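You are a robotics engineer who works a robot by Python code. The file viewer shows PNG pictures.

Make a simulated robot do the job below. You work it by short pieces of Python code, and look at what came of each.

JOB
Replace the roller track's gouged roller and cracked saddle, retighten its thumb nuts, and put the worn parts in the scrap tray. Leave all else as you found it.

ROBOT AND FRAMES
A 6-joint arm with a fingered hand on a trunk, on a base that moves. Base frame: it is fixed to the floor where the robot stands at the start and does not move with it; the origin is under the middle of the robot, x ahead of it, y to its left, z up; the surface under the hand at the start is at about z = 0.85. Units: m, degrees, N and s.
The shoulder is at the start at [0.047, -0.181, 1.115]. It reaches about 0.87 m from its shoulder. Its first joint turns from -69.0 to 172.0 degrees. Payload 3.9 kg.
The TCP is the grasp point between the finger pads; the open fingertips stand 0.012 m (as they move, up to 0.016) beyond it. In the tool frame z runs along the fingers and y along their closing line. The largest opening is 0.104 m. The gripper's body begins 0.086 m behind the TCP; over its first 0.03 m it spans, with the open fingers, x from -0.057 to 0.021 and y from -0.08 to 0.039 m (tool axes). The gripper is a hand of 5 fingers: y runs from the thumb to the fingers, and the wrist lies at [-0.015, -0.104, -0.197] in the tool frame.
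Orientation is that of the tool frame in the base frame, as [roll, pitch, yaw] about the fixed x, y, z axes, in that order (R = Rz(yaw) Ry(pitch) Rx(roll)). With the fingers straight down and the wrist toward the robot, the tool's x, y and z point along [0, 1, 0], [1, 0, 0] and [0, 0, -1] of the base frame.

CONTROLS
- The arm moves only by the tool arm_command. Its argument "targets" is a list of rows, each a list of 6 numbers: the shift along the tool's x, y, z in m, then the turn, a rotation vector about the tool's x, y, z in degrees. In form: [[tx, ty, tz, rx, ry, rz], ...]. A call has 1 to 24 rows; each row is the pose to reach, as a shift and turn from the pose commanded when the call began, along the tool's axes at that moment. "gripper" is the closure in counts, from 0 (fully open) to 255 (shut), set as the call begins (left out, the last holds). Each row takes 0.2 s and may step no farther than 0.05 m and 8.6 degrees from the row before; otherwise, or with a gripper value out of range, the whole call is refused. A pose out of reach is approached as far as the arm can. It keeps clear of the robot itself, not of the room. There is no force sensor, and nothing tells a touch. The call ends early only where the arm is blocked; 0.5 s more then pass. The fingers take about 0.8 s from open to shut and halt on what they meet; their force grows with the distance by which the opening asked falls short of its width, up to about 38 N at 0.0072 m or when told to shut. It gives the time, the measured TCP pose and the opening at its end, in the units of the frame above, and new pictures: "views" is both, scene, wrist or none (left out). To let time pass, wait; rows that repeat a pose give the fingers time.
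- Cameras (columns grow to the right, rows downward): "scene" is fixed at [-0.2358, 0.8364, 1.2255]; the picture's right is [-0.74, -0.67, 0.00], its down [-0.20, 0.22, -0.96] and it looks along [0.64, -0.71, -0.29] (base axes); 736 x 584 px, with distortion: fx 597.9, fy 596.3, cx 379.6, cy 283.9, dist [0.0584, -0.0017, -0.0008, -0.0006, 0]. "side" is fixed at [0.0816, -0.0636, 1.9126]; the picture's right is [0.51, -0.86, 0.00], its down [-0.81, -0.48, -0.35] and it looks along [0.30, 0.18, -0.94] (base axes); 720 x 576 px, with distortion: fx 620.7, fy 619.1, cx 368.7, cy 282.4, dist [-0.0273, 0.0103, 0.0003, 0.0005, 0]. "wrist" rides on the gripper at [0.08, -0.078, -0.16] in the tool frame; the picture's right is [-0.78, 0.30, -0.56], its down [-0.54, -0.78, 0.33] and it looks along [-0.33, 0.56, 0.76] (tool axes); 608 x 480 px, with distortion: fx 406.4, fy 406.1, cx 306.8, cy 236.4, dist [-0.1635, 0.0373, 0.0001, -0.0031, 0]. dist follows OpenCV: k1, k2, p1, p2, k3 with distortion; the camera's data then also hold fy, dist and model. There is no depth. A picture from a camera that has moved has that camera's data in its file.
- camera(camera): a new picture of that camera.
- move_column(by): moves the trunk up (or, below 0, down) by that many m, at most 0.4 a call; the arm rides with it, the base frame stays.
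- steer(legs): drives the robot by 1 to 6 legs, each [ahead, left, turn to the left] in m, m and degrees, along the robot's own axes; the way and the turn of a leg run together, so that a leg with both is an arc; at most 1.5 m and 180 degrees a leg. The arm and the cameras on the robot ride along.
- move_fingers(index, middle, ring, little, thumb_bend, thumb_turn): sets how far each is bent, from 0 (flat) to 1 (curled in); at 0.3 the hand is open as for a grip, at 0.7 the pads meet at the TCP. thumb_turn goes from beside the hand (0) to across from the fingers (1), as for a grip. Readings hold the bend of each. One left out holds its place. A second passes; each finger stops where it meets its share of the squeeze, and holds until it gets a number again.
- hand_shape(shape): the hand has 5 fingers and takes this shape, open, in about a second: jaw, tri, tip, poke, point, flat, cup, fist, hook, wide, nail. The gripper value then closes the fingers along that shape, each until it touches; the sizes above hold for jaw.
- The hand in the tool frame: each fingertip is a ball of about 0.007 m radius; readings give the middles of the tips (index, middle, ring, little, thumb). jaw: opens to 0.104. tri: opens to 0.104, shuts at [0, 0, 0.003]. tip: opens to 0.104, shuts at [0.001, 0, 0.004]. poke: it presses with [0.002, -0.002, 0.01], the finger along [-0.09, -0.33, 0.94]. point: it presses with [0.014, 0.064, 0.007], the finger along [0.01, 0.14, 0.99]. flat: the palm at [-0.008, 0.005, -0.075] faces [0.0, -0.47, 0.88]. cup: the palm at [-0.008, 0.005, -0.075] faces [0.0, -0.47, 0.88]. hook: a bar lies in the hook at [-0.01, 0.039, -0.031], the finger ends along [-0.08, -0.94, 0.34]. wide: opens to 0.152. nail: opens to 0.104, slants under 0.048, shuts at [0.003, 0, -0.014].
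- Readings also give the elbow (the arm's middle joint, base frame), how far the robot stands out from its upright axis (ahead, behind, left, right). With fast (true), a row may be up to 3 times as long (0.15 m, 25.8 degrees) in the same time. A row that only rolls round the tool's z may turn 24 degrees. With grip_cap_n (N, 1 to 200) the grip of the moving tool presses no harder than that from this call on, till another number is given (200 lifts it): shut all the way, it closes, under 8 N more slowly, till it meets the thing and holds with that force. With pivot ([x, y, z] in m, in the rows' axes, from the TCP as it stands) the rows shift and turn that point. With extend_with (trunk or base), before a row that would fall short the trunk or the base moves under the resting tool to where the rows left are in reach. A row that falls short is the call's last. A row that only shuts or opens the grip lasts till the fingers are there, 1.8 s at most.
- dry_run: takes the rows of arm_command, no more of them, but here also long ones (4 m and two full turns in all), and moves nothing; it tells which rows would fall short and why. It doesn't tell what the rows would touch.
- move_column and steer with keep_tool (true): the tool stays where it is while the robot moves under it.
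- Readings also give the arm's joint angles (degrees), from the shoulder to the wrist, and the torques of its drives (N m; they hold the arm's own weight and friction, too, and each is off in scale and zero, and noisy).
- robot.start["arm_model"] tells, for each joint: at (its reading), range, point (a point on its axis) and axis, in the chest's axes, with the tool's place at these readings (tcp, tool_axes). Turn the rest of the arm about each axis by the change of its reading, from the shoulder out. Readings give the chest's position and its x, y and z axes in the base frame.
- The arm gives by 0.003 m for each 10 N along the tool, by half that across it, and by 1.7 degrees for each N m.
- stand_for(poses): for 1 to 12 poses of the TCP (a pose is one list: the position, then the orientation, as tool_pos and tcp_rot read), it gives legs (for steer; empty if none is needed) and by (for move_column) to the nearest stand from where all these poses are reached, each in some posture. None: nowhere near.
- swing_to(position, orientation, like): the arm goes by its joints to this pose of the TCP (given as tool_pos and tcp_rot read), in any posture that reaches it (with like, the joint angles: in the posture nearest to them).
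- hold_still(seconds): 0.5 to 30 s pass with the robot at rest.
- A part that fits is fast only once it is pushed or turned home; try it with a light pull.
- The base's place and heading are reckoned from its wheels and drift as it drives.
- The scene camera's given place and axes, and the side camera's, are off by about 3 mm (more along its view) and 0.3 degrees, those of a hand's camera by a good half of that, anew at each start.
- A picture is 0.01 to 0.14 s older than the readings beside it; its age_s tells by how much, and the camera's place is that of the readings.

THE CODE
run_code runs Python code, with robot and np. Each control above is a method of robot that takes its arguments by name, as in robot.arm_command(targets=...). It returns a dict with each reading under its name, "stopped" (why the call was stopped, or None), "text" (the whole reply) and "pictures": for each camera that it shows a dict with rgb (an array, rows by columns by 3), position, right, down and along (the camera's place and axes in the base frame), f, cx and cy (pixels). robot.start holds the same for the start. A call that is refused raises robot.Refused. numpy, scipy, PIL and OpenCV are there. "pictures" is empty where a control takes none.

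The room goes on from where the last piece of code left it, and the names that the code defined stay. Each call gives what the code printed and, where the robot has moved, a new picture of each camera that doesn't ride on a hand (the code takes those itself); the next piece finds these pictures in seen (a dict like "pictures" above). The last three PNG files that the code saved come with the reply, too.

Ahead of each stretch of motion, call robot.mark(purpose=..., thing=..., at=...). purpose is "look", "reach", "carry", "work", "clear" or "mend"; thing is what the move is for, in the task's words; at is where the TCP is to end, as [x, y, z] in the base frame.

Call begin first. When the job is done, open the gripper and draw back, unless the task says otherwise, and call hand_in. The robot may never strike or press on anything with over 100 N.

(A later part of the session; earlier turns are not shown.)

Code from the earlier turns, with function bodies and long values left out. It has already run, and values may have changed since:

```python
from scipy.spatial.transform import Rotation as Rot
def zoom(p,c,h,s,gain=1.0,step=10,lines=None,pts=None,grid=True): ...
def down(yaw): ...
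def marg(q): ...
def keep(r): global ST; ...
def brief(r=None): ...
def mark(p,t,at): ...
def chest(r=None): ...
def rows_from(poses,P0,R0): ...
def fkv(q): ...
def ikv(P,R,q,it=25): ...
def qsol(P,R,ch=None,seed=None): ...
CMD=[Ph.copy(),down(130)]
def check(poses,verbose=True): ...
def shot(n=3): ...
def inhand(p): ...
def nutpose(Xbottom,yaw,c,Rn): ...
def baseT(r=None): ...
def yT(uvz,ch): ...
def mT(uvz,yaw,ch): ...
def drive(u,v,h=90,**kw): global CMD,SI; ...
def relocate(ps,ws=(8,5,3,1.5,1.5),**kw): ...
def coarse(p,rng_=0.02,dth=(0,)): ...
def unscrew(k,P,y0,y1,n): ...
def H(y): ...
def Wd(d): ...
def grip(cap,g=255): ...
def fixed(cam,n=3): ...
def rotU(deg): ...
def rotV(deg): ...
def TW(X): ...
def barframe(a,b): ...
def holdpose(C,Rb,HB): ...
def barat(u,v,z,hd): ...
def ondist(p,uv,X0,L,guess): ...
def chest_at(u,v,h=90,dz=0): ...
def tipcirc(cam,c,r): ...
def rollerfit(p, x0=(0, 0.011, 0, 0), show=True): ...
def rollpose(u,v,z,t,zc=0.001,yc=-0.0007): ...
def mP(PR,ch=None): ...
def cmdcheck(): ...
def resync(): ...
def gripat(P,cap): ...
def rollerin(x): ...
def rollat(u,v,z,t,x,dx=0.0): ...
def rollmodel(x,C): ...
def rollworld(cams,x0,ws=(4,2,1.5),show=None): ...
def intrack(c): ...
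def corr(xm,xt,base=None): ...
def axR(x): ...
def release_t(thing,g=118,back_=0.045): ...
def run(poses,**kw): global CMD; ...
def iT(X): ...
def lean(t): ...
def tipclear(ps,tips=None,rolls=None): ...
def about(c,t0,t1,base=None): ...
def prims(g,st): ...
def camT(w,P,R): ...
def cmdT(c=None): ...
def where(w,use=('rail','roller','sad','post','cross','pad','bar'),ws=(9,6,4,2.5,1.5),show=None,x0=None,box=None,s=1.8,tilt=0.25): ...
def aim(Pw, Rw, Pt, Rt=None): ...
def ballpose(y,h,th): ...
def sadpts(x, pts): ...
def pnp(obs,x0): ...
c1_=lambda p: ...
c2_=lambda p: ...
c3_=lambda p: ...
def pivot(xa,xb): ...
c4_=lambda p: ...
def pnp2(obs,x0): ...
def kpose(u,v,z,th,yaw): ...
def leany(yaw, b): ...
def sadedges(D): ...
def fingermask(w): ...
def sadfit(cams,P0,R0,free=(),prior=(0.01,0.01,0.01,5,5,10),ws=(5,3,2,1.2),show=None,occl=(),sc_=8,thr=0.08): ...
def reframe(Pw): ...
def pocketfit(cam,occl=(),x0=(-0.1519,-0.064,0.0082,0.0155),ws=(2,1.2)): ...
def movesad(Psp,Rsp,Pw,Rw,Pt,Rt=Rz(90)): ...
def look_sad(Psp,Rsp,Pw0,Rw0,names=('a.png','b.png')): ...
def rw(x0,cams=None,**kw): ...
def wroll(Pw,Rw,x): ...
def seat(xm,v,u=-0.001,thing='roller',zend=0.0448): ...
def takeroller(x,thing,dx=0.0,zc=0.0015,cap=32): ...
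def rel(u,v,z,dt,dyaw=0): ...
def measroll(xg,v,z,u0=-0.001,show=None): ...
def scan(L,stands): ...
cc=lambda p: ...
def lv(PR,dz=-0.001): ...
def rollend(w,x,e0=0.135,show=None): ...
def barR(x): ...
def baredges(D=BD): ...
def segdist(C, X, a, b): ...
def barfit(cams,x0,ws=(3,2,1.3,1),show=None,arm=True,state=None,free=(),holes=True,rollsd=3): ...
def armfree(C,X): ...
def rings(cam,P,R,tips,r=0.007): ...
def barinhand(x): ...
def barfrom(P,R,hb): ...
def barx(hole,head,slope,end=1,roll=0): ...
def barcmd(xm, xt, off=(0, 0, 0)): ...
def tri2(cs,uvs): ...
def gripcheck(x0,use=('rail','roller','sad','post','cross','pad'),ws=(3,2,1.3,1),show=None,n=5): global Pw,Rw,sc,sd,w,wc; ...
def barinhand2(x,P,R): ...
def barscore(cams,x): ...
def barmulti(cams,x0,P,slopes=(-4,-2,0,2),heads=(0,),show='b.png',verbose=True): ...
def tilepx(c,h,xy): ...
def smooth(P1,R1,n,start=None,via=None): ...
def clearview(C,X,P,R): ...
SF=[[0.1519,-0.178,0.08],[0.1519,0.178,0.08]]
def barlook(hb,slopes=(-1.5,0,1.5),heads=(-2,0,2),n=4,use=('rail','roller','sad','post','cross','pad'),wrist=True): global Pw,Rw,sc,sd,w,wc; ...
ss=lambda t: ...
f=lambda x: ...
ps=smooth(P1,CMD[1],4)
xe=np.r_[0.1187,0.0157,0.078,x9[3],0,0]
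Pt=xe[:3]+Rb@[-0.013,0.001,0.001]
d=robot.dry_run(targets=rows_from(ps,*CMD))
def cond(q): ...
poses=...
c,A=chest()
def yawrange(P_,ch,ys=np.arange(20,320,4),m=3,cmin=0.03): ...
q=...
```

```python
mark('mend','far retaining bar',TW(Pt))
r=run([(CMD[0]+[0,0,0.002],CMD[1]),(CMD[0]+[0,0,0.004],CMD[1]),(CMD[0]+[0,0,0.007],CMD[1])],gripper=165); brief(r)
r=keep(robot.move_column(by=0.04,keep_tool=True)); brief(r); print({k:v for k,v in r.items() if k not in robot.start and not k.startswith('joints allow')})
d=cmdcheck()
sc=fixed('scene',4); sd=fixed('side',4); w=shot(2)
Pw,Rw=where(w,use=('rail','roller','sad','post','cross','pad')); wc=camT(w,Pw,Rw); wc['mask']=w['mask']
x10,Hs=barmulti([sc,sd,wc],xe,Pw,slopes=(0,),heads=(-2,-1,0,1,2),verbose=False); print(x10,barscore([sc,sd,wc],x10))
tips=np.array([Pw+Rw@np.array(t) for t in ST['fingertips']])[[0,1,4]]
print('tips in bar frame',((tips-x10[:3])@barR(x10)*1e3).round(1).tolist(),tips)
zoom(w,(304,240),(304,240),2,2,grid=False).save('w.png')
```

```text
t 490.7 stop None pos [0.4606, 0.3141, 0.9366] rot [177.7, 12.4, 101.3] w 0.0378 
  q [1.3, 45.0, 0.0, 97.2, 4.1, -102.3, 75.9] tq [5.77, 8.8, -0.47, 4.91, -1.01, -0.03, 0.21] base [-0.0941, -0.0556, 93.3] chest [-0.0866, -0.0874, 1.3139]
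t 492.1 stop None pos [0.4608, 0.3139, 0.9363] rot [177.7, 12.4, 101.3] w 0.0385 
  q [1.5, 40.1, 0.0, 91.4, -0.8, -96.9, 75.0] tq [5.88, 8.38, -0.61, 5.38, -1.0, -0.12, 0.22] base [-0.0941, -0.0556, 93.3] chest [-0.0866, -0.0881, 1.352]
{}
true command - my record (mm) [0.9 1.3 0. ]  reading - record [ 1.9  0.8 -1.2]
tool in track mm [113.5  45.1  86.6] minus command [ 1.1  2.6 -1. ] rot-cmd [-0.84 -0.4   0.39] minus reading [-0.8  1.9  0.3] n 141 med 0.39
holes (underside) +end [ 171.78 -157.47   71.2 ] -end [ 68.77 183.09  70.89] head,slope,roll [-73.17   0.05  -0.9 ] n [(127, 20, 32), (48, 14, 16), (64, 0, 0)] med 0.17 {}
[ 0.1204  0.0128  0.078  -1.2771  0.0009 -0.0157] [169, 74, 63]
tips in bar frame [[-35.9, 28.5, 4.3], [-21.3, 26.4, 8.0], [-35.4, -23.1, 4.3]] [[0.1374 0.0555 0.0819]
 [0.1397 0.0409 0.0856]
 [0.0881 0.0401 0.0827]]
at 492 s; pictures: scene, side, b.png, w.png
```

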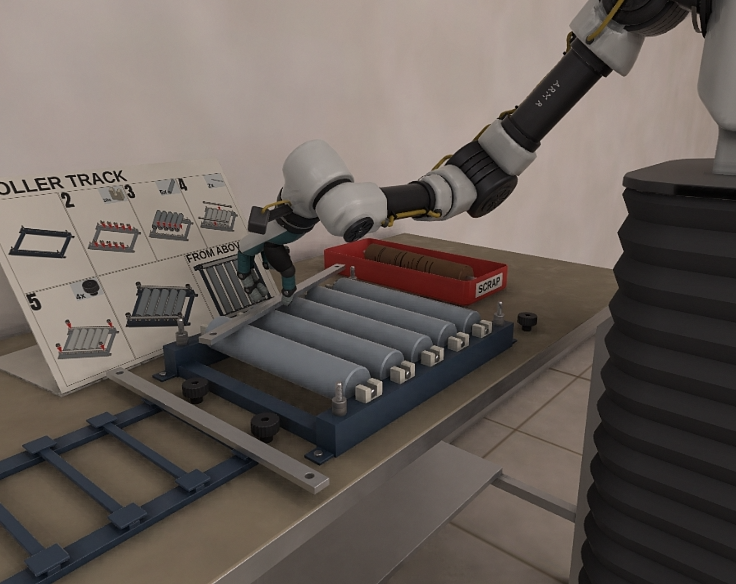

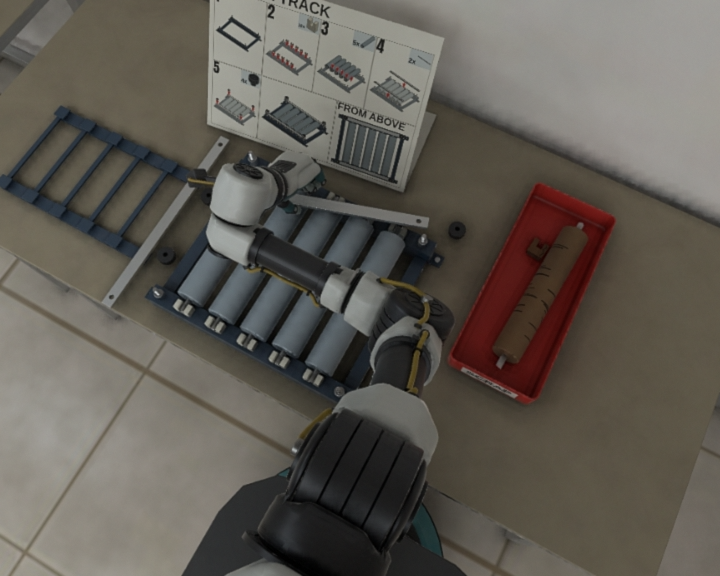

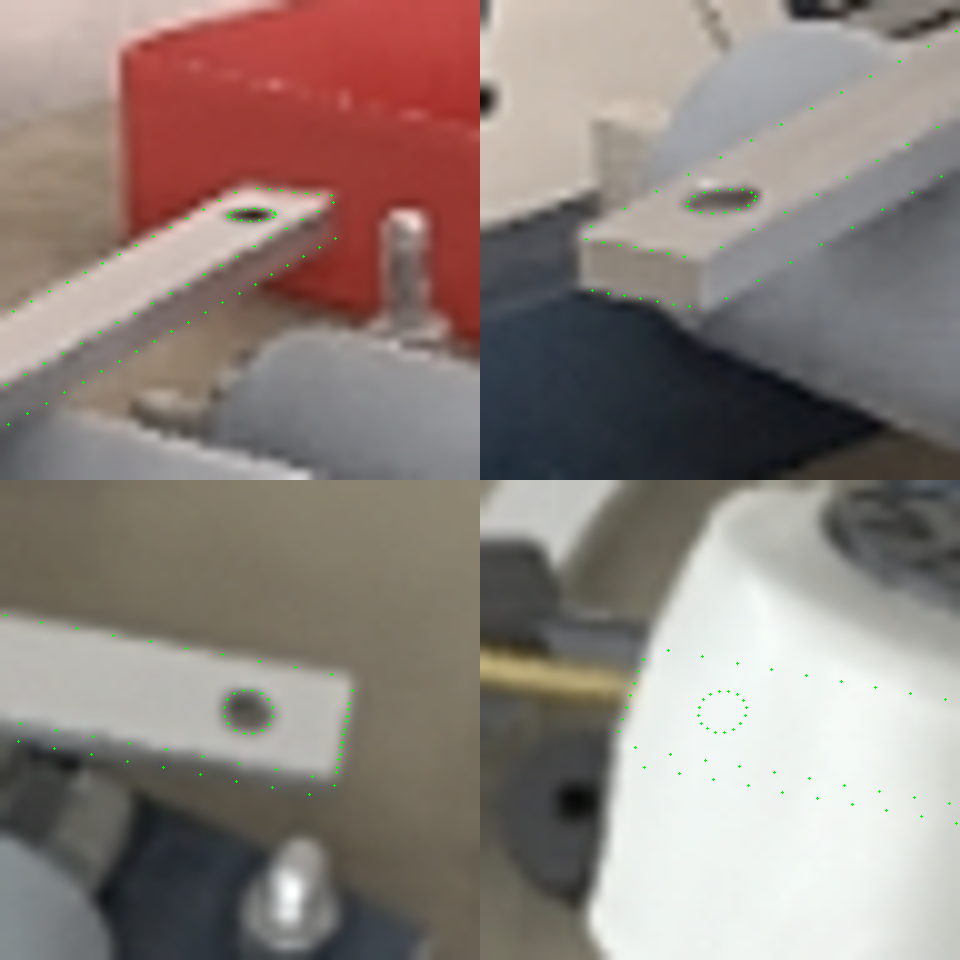

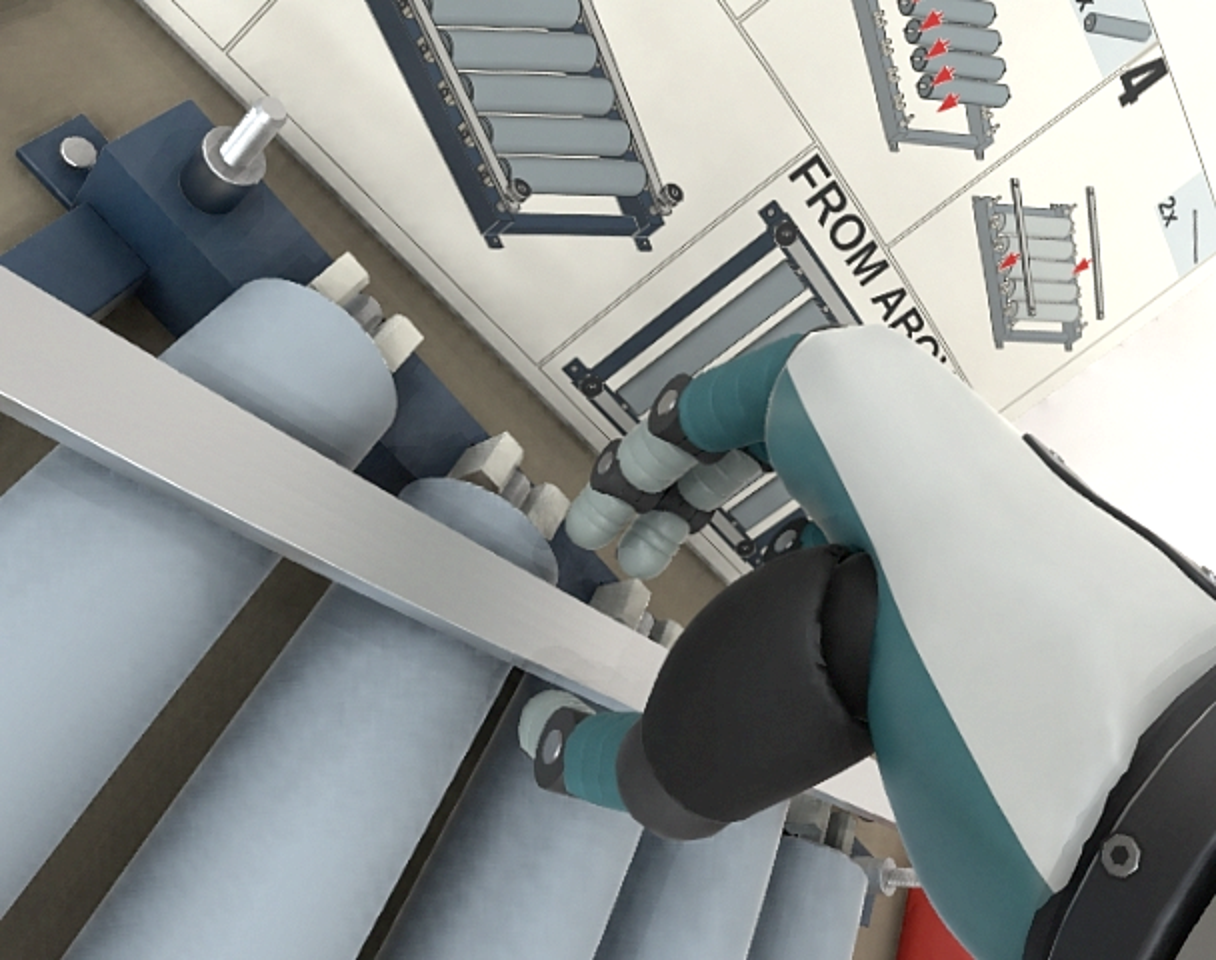

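```python
resync()
Rb=barR(np.r_[x10[:4],0,0]); Rt=np.array([-Rb[:,0],Rb[:,1],-Rb[:,2]]).T; Pt=x10[:3]+Rb@[-0.0135,0.0,0.0005]
P,R=aim(Pw,Rw,Pt,Rt)
ps=smooth(P,R,8,via=(0,0,0.003)); assert check(ps)>0
r=run(ps,gripper=176); brief(r)
x10,Hs=gripcheck(x10,ws=(2,1.3,1)); print(Rot.from_matrix(Rw@Rt.T).as_rotvec(degrees=True),cond(np.array(ST['joint angles'],float)))
```

```text
true command - my record (mm) [0.9 1.3 0. ]  reading - record [ 1.9  0.8 -1.2]
rows 8 min margin 18.9 at 0 max dq 6.0 lowest elbow [-0.0641 -0.2517  1.1018]
t 494.5 stop None pos [0.4648, 0.2956, 0.9317] rot [-180.0, -0.2, 110.4] w 0.0318 
  q [-26.0, 63.6, 0.0, 104.8, 19.1, -73.3, 99.3] tq [4.14, 8.47, -0.41, 2.55, -0.99, -0.12, 0.13] base [-0.0941, -0.0556, 93.3] chest [-0.0856, -0.0889, 1.3508]
tool in track mm [116.7  27.1  81.6] minus command [1.3 4.  2.1] rot-cmd [-0.93 -0.36  0.43] minus reading [ 0.4  3.7 -0.1] n 123 med 0.22
holes (underside) +end [ 171.72 -157.36   71.18] -end [ 68.92 183.27  70.88] head,slope,roll [-73.21   0.05  -1.03] n [(125, 20, 32), (8, 7, 11), (68, 0, 0)] med 0.18 {}
tips in bar frame [[-23.7, 23.2, -0.4], [-5.7, 23.3, -0.2], [-14.4, -23.4, 0.8]]
[-0.2049  0.2386  0.073 ] [0.0361]
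at 495 s; pictures: scene, side, a.png, w.png
```

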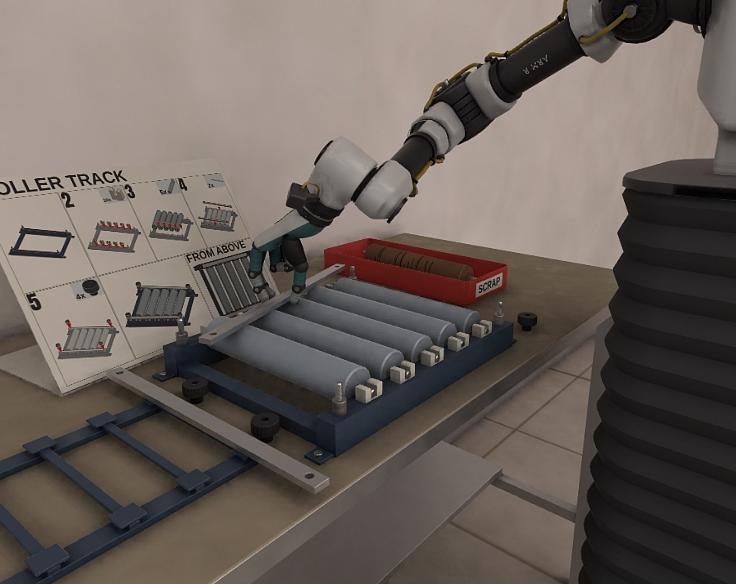

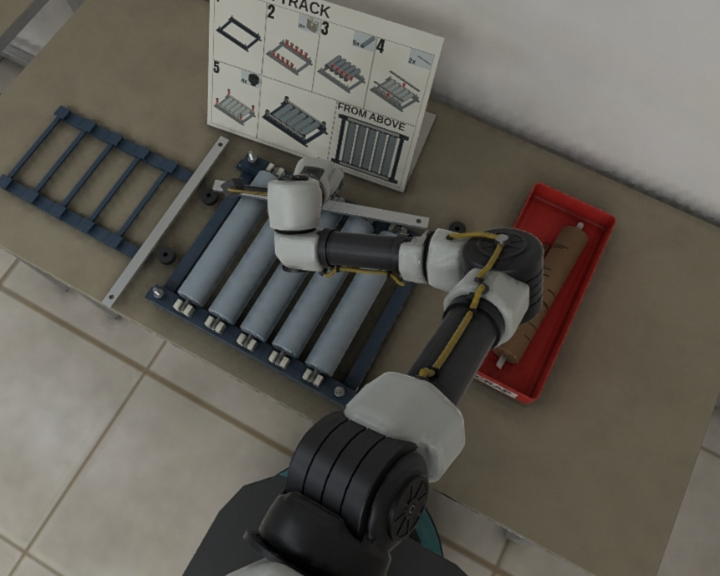

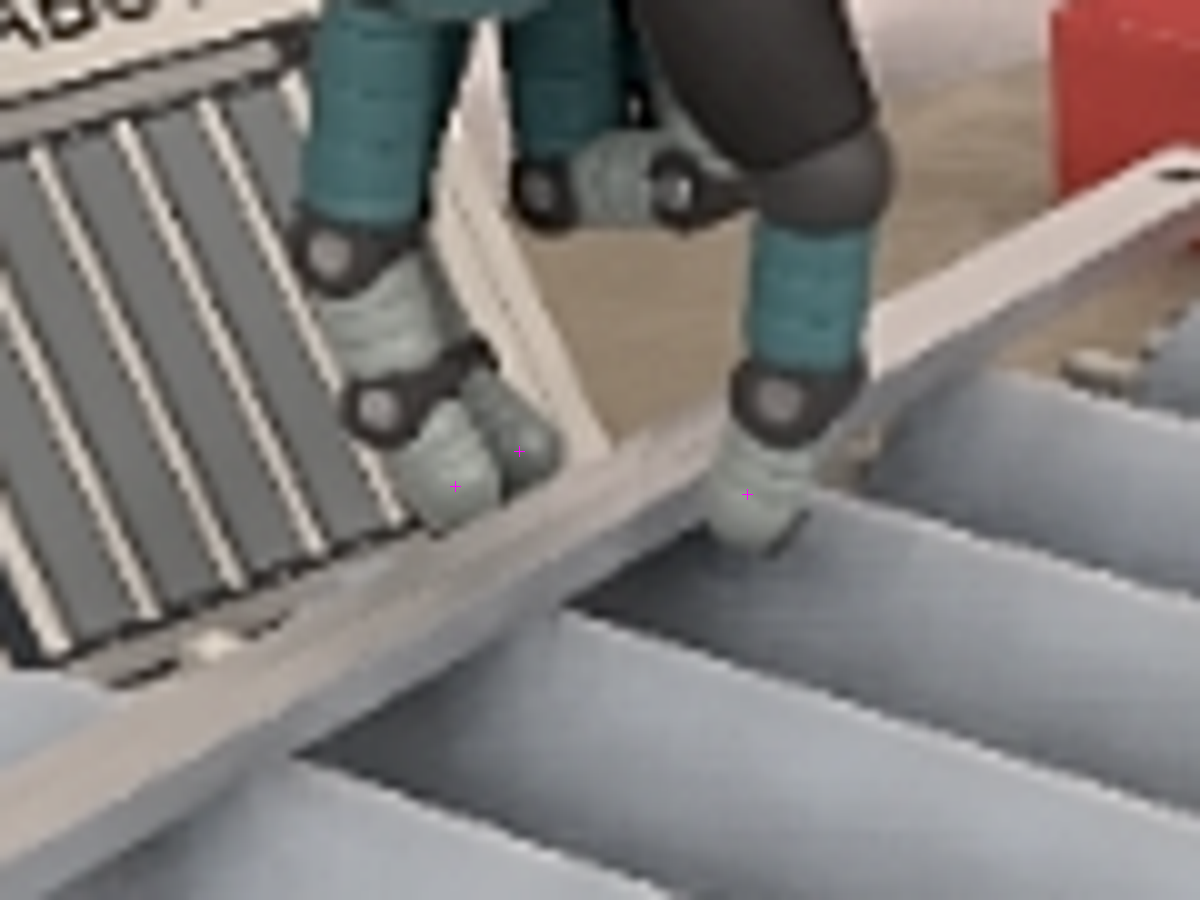

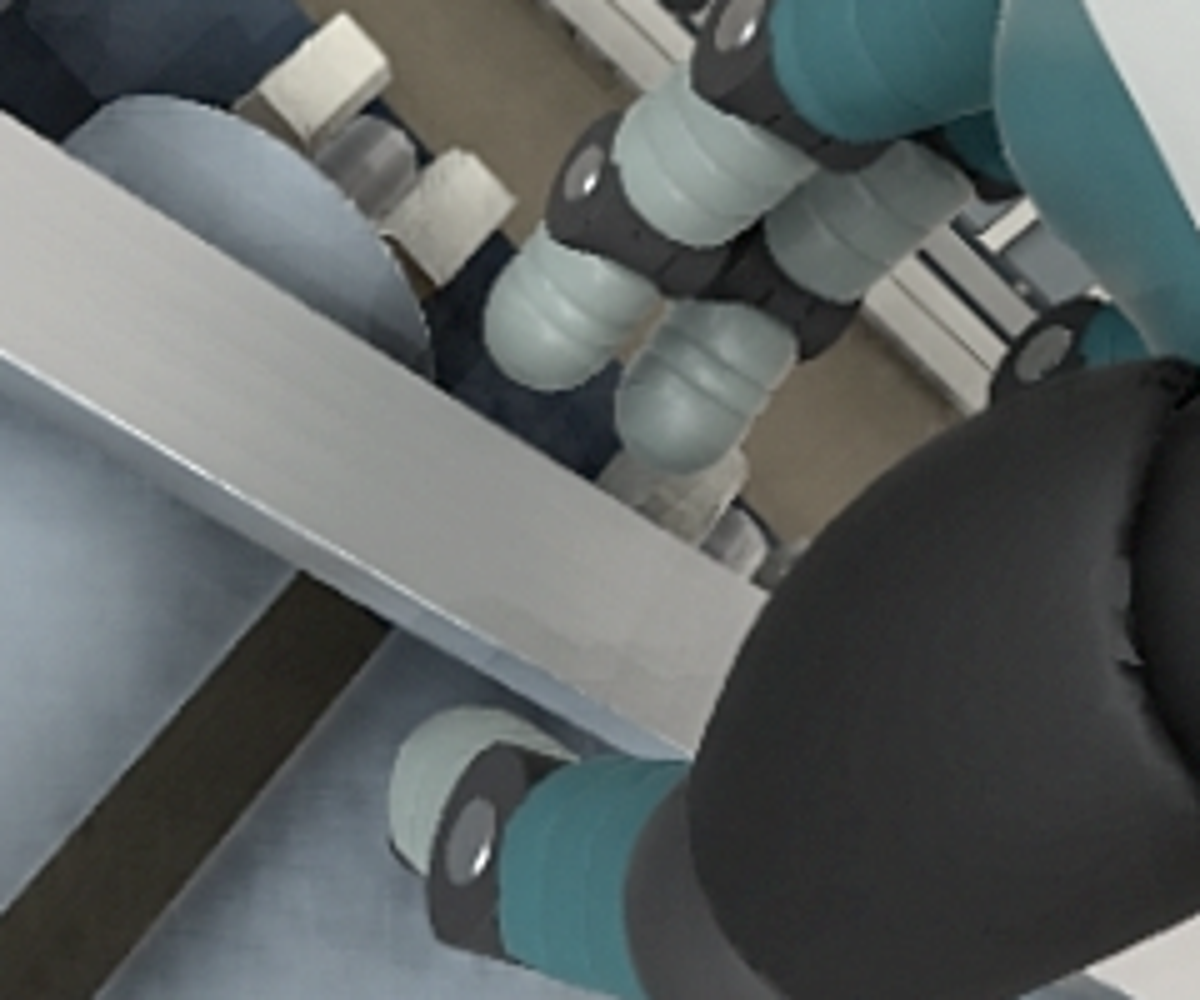

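```python
P=CMD[0]+Wd([0,0,-0.0045])
r=run(smooth(P,CMD[1],3)); 
x10,Hs=gripcheck(x10,ws=(2,1.3,1),n=3)
```

```text
tool in track mm [115.7  27.2  77.7] minus command [0.4 4.1 2.7] rot-cmd [-0.87 -0.39  0.43] minus reading [-0.5  3.4 -0.7] n 126 med 0.23
holes (underside) +end [ 171.76 -155.88   71.62] -end [ 68.56 184.62  70.91] head,slope,roll [-73.14   0.11  -1.03] n [(121, 20, 32), (6, 7, 13), (65, 0, 0)] med 0.18 {}
tips in bar frame [[-22.6, 22.2, -4.6], [-4.6, 22.2, -4.4], [-13.4, -24.4, -3.4]]
at 496 s; pictures: scene, side, a.png, w.png
```

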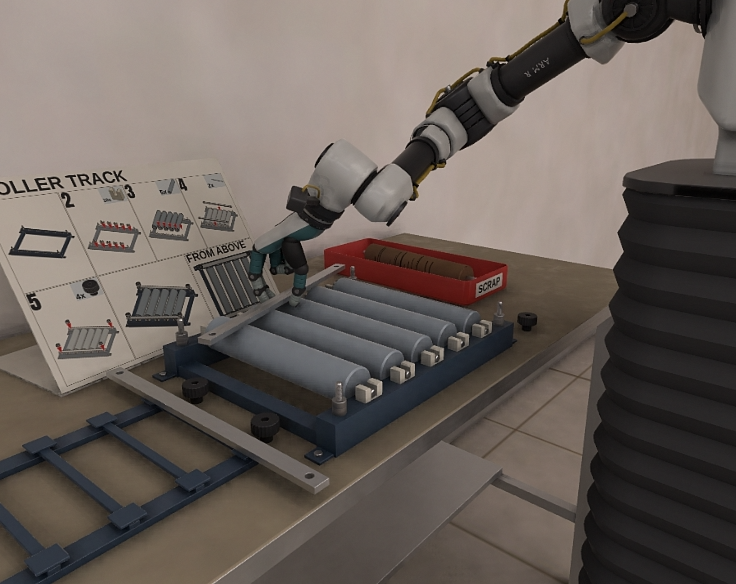

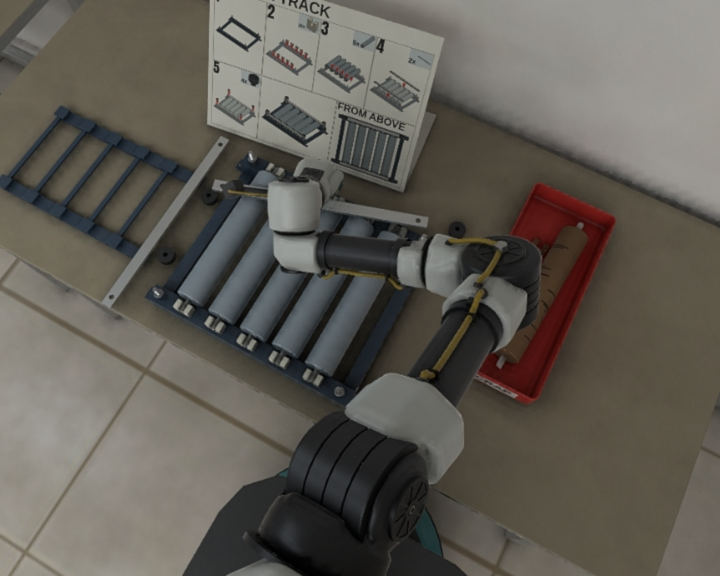

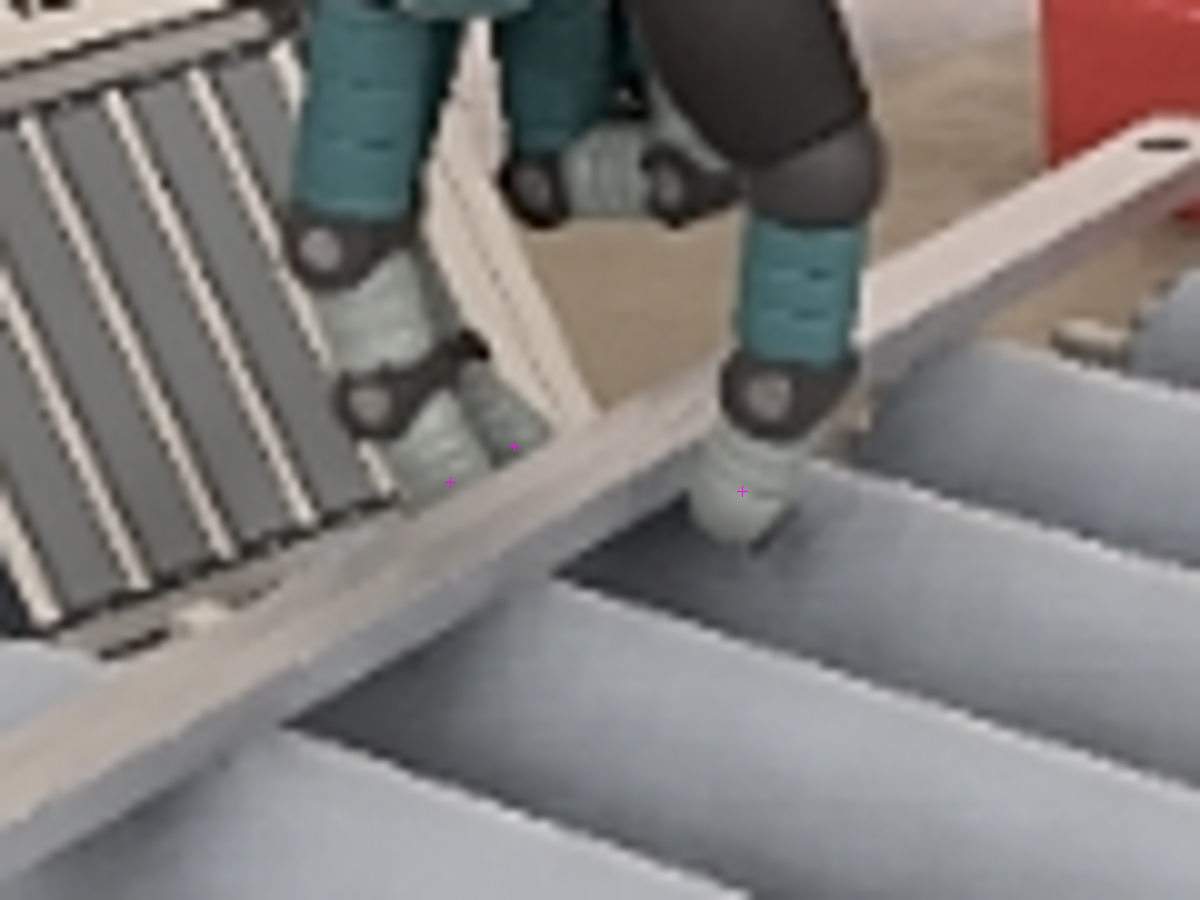

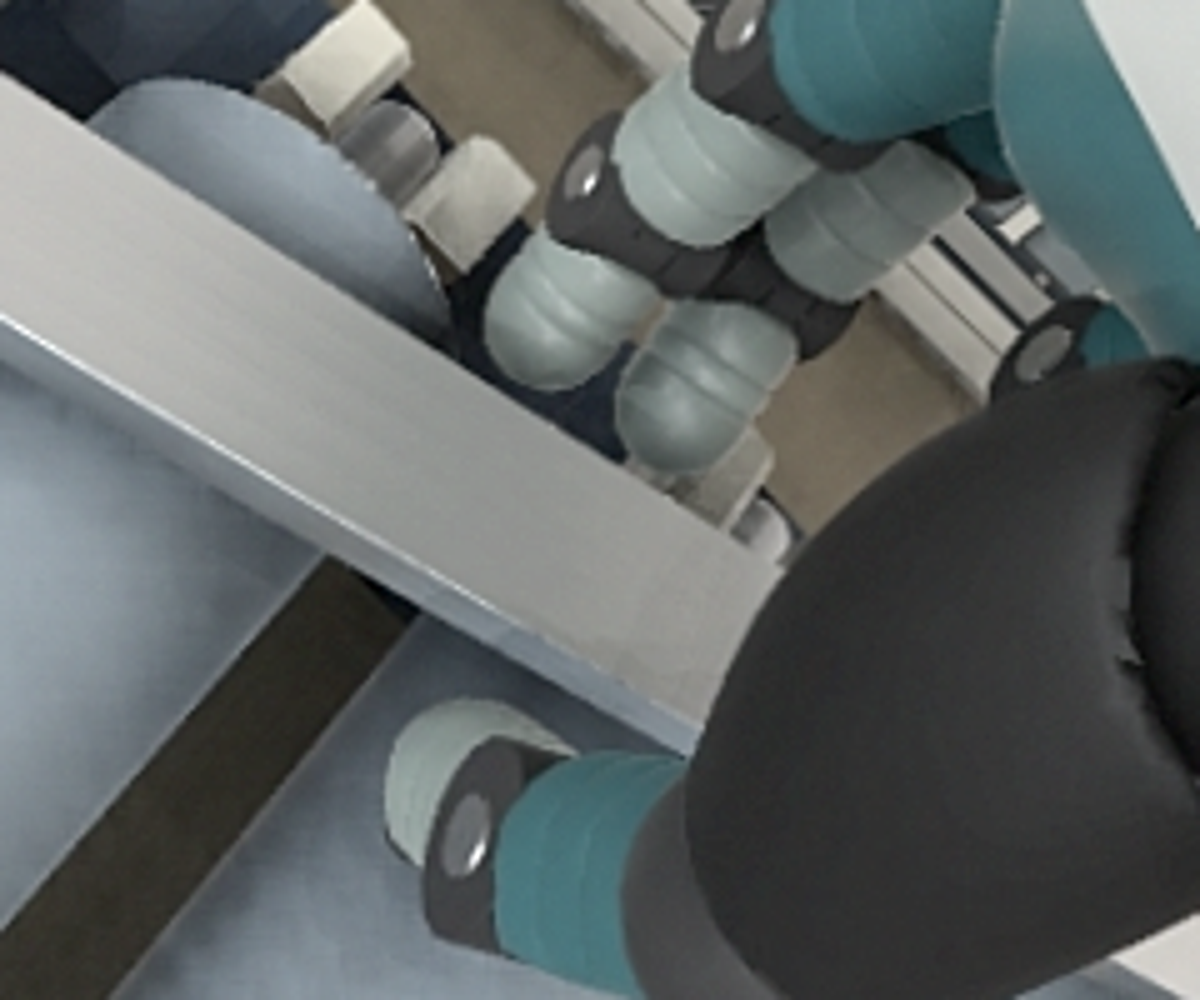

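```python
P=CMD[0]+Wd(barR(x10)@[-0.0003,0.0009,0])
ps=[(CMD[0]+(P-CMD[0])*s+[0,0,e],CMD[1]) for s,e in ((0.6,0),(1,0.0001),(1,0.0002),(1,0))]
r=run(ps,gripper=217,grip_cap_n=200); brief(r); print(np.array(ST['fingertips'])[[0,1,4]]*1e3)
x11,Hs=gripcheck(x10,ws=(3,2,1.3,1),n=3)
```

```text
t 497.4 stop None pos [0.4655, 0.2957, 0.9247] rot [-180.0, -0.2, 110.4] w 0.017 
  q [-24.6, 61.3, 0.0, 103.6, 17.8, -73.5, 97.4] tq [3.24, 9.24, -0.73, 3.7, -1.07, -0.09, 0.18] base [-0.0941, -0.0556, 93.3] chest [-0.0856, -0.0888, 1.3508]
[[  9.6  14.7   3.7]
 [ -9.   15.    2.9]
 [ -0.1 -16.    2.4]]
tool in track mm [117.7  27.2  75.9] minus command [1.6 3.6 1. ] rot-cmd [-0.91 -0.4   0.44] minus reading [0.6 3.7 1.2] n 119 med 0.27
holes (underside) +end [ 176.62 -156.35   70.8 ] -end [ 67.34 182.25  71.15] head,slope,roll [-72.11  -0.06  -1.88] n [(118, 21, 32), (7, 7, 11), (56, 0, 0)] med 0.18 {}
tips in bar frame [[-24.3, 15.1, -5.3], [-5.7, 15.0, -4.5], [-15.1, -15.8, -4.9]]
at 497 s; pictures: scene, side, a.png, w.png
```

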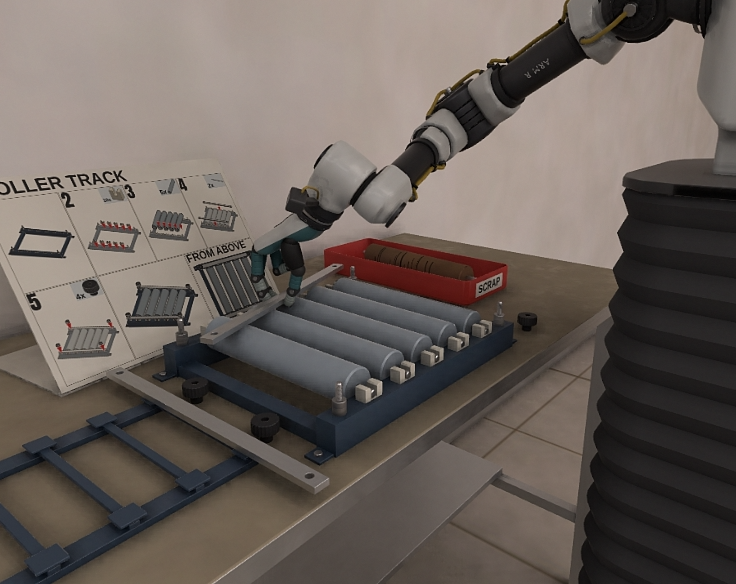

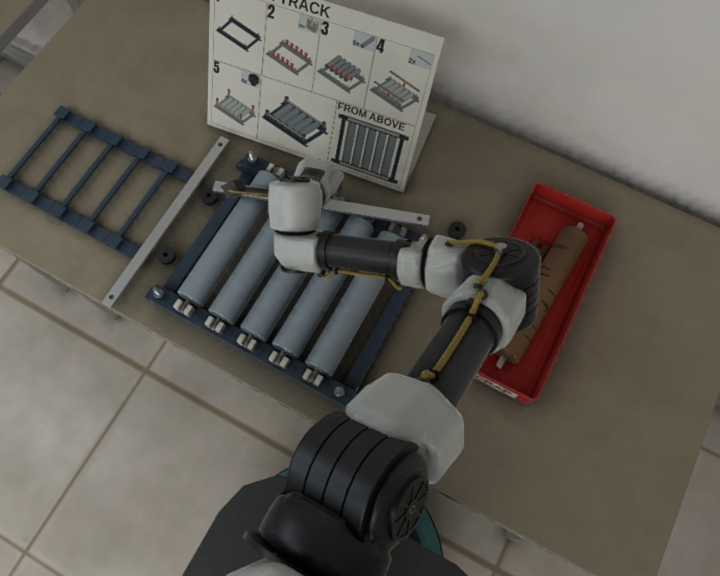

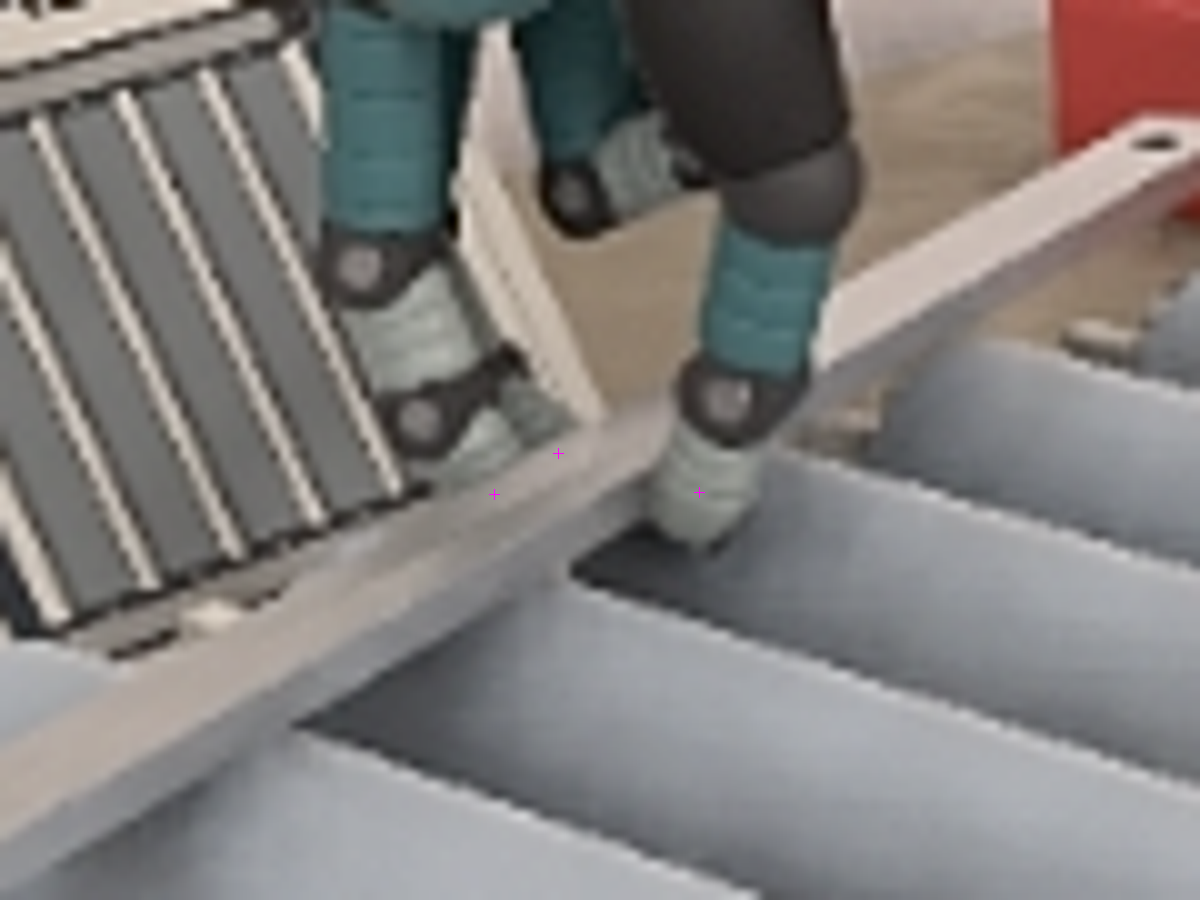

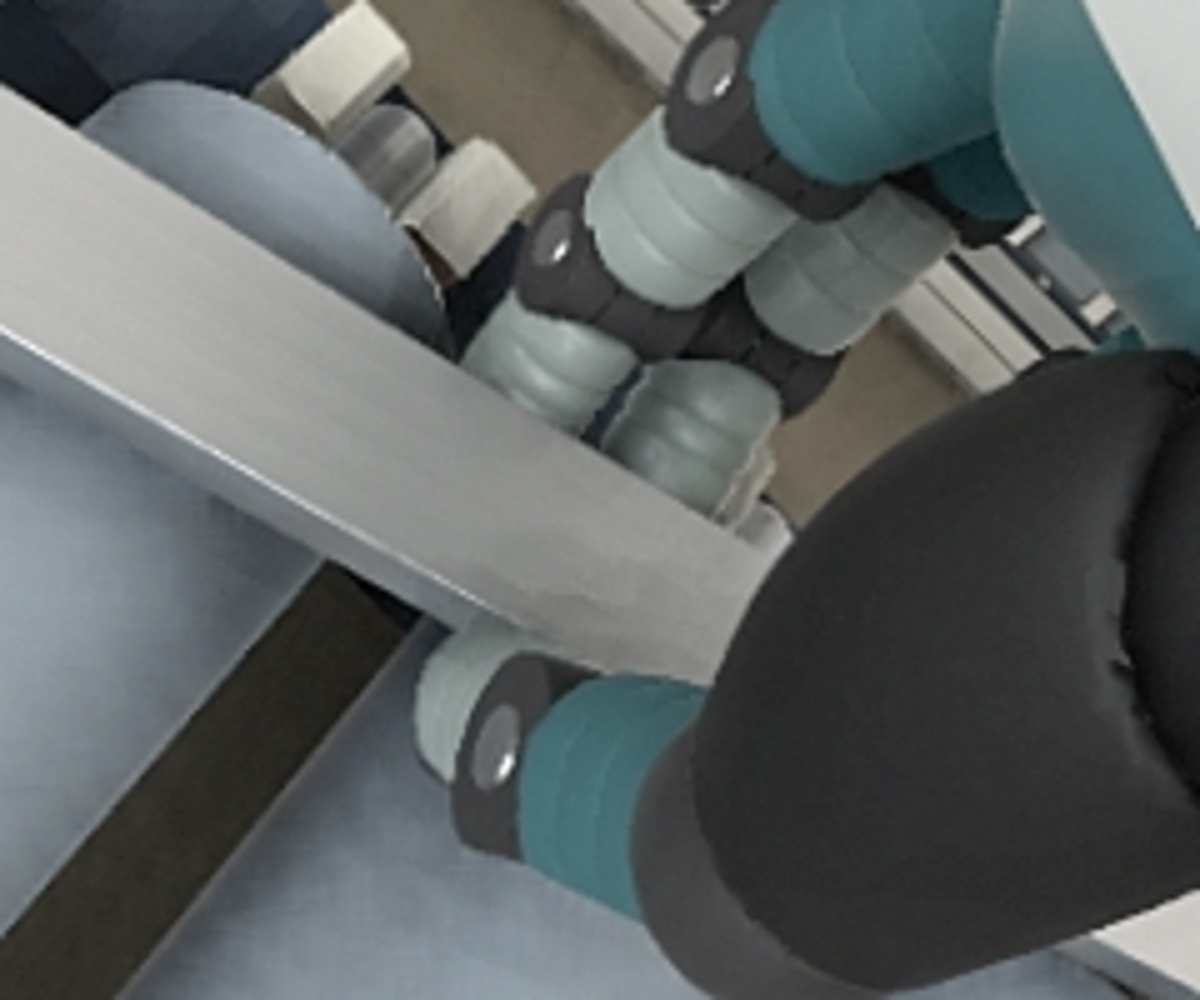

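```python
hb=barinhand2(x11,Pw,Rw)
mark('carry','far retaining bar',TW([0.152,0.015,0.078]))
ps=[(CMD[0]+[0,0,0.0002],CMD[1])]+smooth(CMD[0]+[0,0,0.013],CMD[1],6)
r=run(ps,gripper=225); brief(r); print(np.array(ST['fingertips'])[[0,1,4]]*1e3)
x12,Hs=barlook(hb,slopes=(-4,-3,-2,-1,0),heads=(-1.5,0,1.5))
print(barinhand2(x12,Pw,Rw))
```

```text
t 499.4 stop None pos [0.4652, 0.2964, 0.9413] rot [-180.0, -0.2, 110.4] w 0.0144 
  q [-28.7, 67.8, 0.0, 106.3, 21.5, -72.5, 102.9] tq [4.16, 9.54, -0.61, 2.94, -1.14, -0.09, 0.16] base [-0.0941, -0.0556, 93.3] chest [-0.0853, -0.0887, 1.3508]
[[  9.6  14.7   3.7]
 [ -7.5  15.1   4.1]
 [ -0.1 -16.    2.4]]
tool in track mm [116.8  28.1  90. ] minus command [0.7 4.4 2. ] rot-cmd [-1.01 -0.42  0.46] minus reading [ 0.   3.8 -1.3] n 140 med 0.27
holes (underside) +end [ 176.57 -153.89   68.83] -end [ 64.63 182.51  98.78] head,slope,roll [-71.59  -4.83  -1.55] n [(122, 16, 28), (8, 7, 13), (62, 0, 0)] med 0.2 {}
score [126, 26, 62] tips in bar frame [[-23.6, 15.6, -6.2], [-6.5, 15.5, -5.1], [-14.8, -15.4, -4.8]] width 0.0144
(array([-0.0149, -0.0001, -0.0008]), array([[-0.9958,  0.0281, -0.0872],
       [ 0.026 ,  0.9993,  0.025 ],
       [ 0.0879,  0.0226, -0.9959]]))
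at 499 s; pictures: scene, side, b.png, w.png
```

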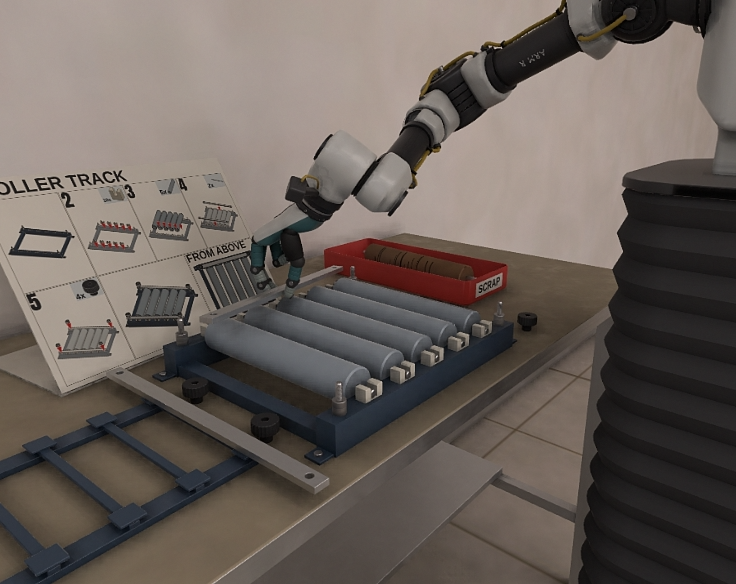

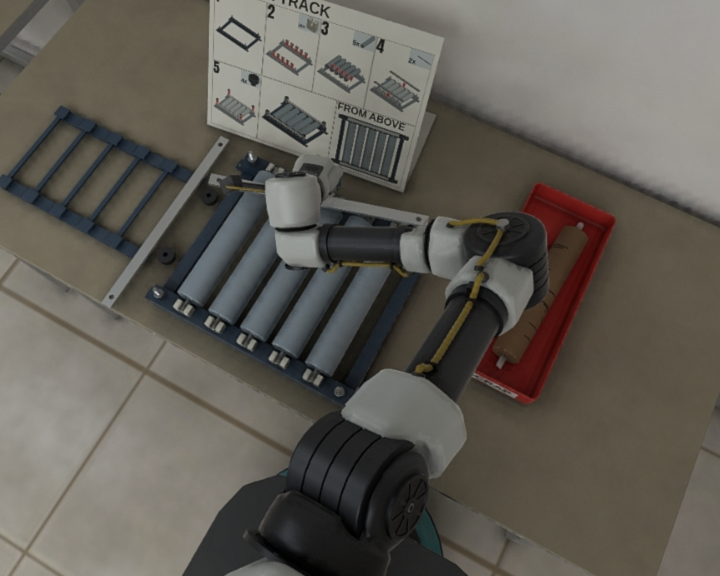

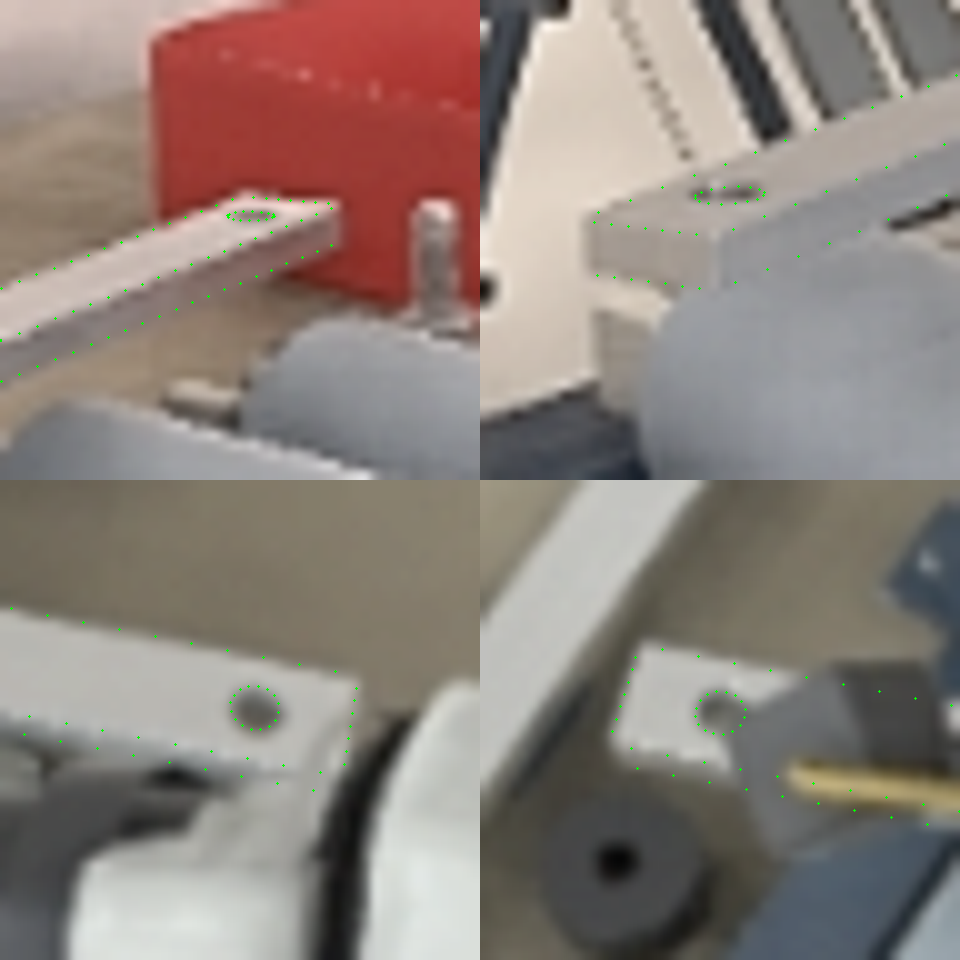

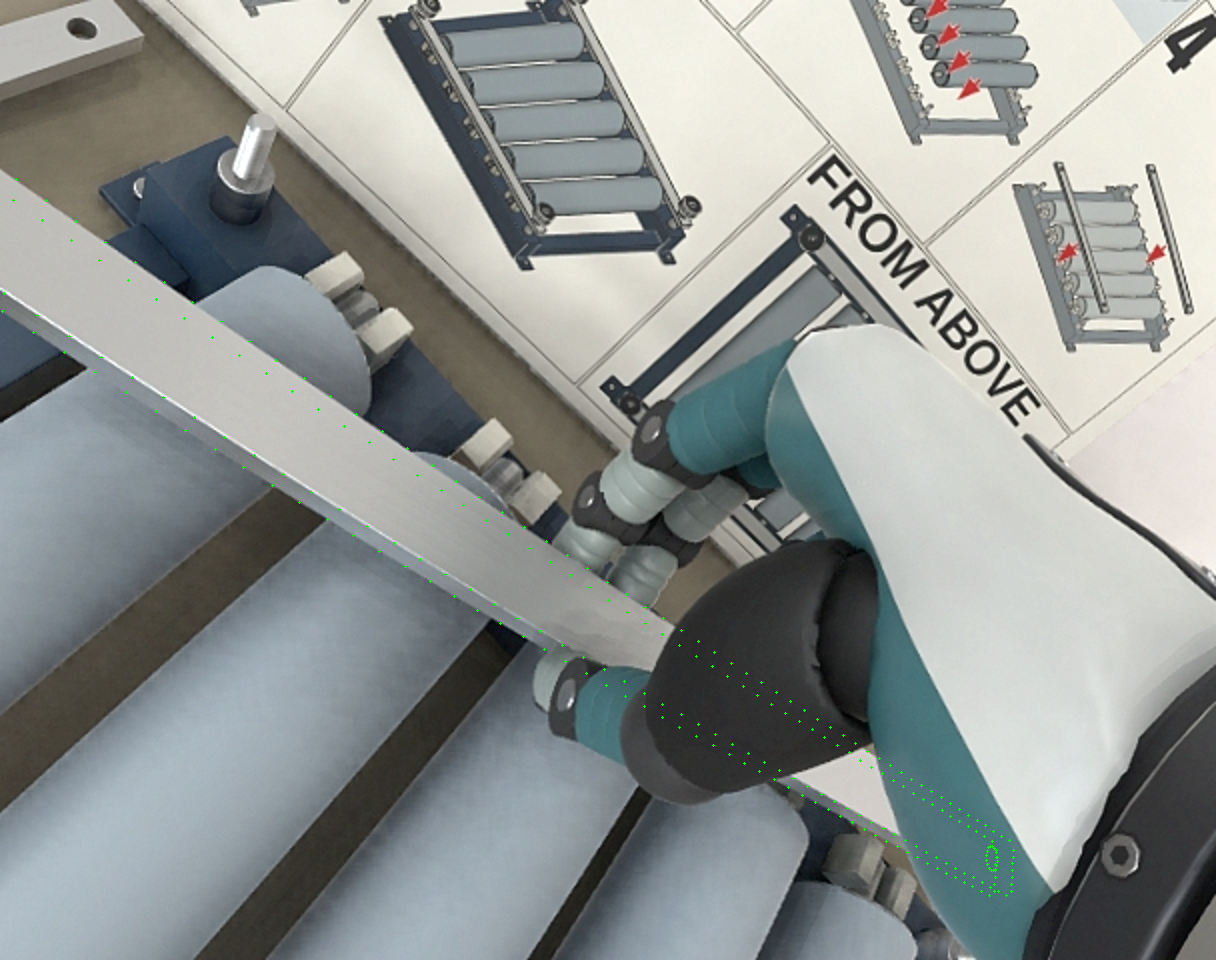

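```python
for cams,nm_ in (([sc,sd,wc],'all'),([sc,wc],'scene+wrist'),([sc,sd],'scene+side'),([sc],'scene')):
    print(nm_); barfit(cams,x12+[0.0005,0.0005,0,0,0,0],ws=(2,1.3,1,1),rollsd=5,arm=('side' not in nm_ and nm_!='all') or False)
hb=barinhand2(x12,Pw,Rw)
for hd in (-80,-84,-90):
  for sl in (0,-2,-4):
    xt=barx([0.1519,-0.178,0.082],hd,sl,roll=-1.5); Rt=barR(xt)@hb[1].T; Pt=xt[:3]-Rt@hb[0]; P,R=aim(Pw,Rw,Pt,Rt)
    q,cl=clearview(sd['position'],SF,P,R); print(hd,sl,Pt,Rot.from_matrix(Rt).as_euler('xyz',degrees=True).round(1),q,cl,cond(q))
```

```text
all
holes (underside) +end [ 176.25 -154.37   68.85] -end [ 64.92 182.25  98.7 ] head,slope,roll [-71.7   -4.81  -1.25] n [(157, 16, 29), (85, 14, 29), (63, 0, 0)] med 0.22 {}
scene+wrist
holes (underside) +end [ 176.64 -154.09   68.79] -end [ 64.73 182.32  98.7 ] head,slope,roll [-71.6   -4.82  -1.53] n [(122, 16, 28), (62, 0, 0)] med 0.18 {}
scene+side
holes (underside) +end [ 175.96 -154.44   68.92] -end [ 65.2  182.36  98.78] head,slope,roll [-71.8   -4.81  -0.14] n [(157, 16, 29), (86, 14, 29)] med 0.17 {}
scene
holes (underside) +end [ 159.57 -138.41   75.41] -end [ 44.26 196.62 107.82] head,slope,roll [-71.01  -5.23  -1.  ] n [(127, 18, 28)] med 0.11 {}
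-80 0 [0.1191 0.0118 0.0869] [-179.9    5.    98.5] [-19.  58.   0. 103.  18. -86.  97.] [array([0.11 , 0.286]), array([0.037, 0.081])] [0.0465]
-80 -2 [0.1192 0.0115 0.0936] [-179.9    3.    98.5] [-24.  64.   0. 106.  22. -82. 104.] [array([0.103, 0.28 ]), array([0.018, 0.083])] [0.0326]
-80 -4 [0.1193 0.011  0.1003] [-179.8    1.    98.5] [-37.  79.   0. 109.  29. -73. 119.] [array([0.074, 0.256]), array([0.023, 0.085])] [0.0011]
-84 0 [0.1325 0.0136 0.0869] [-179.9    5.    94.5] [-15.  56.   0.  99.  18. -88.  97.] [array([0.105, 0.286]), array([0.039, 0.07 ])] [0.053]
-84 -2 [0.1325 0.0134 0.0936] [-179.9    3.    94.5] [-20.  61.   0. 102.  21. -85. 102.] [array([0.102, 0.282]), array([0.022, 0.073])] [0.0412]
-84 -4 [0.1325 0.0128 0.1003] [-179.8    1.    94.5] [-26.  68.   0. 105.  26. -80. 110.] [array([0.093, 0.273]), array([0.002, 0.076])] [0.0253]
-90 0 [0.1526 0.0146 0.0869] [-179.9    5.    88.5] [-10.  54.   0.  94.  18. -90.  97.] [array([0.098, 0.285]), array([0.041, 0.058])] [0.0593]
-90 -2 [0.1526 0.0143 0.0936] [-179.9    3.    88.5] [-14.  58.   0.  97.  21. -88. 101.] [array([0.095, 0.283]), array([0.026, 0.061])] [0.05]
-90 -4 [0.1526 0.0138 0.1003] [-179.8    1.    88.5] [-19.  63.   0.  99.  25. -85. 107.] [array([0.093, 0.278]), array([0.01 , 0.065])] [0.039]
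at 499 s; pictures: none, as the robot has not moved
```

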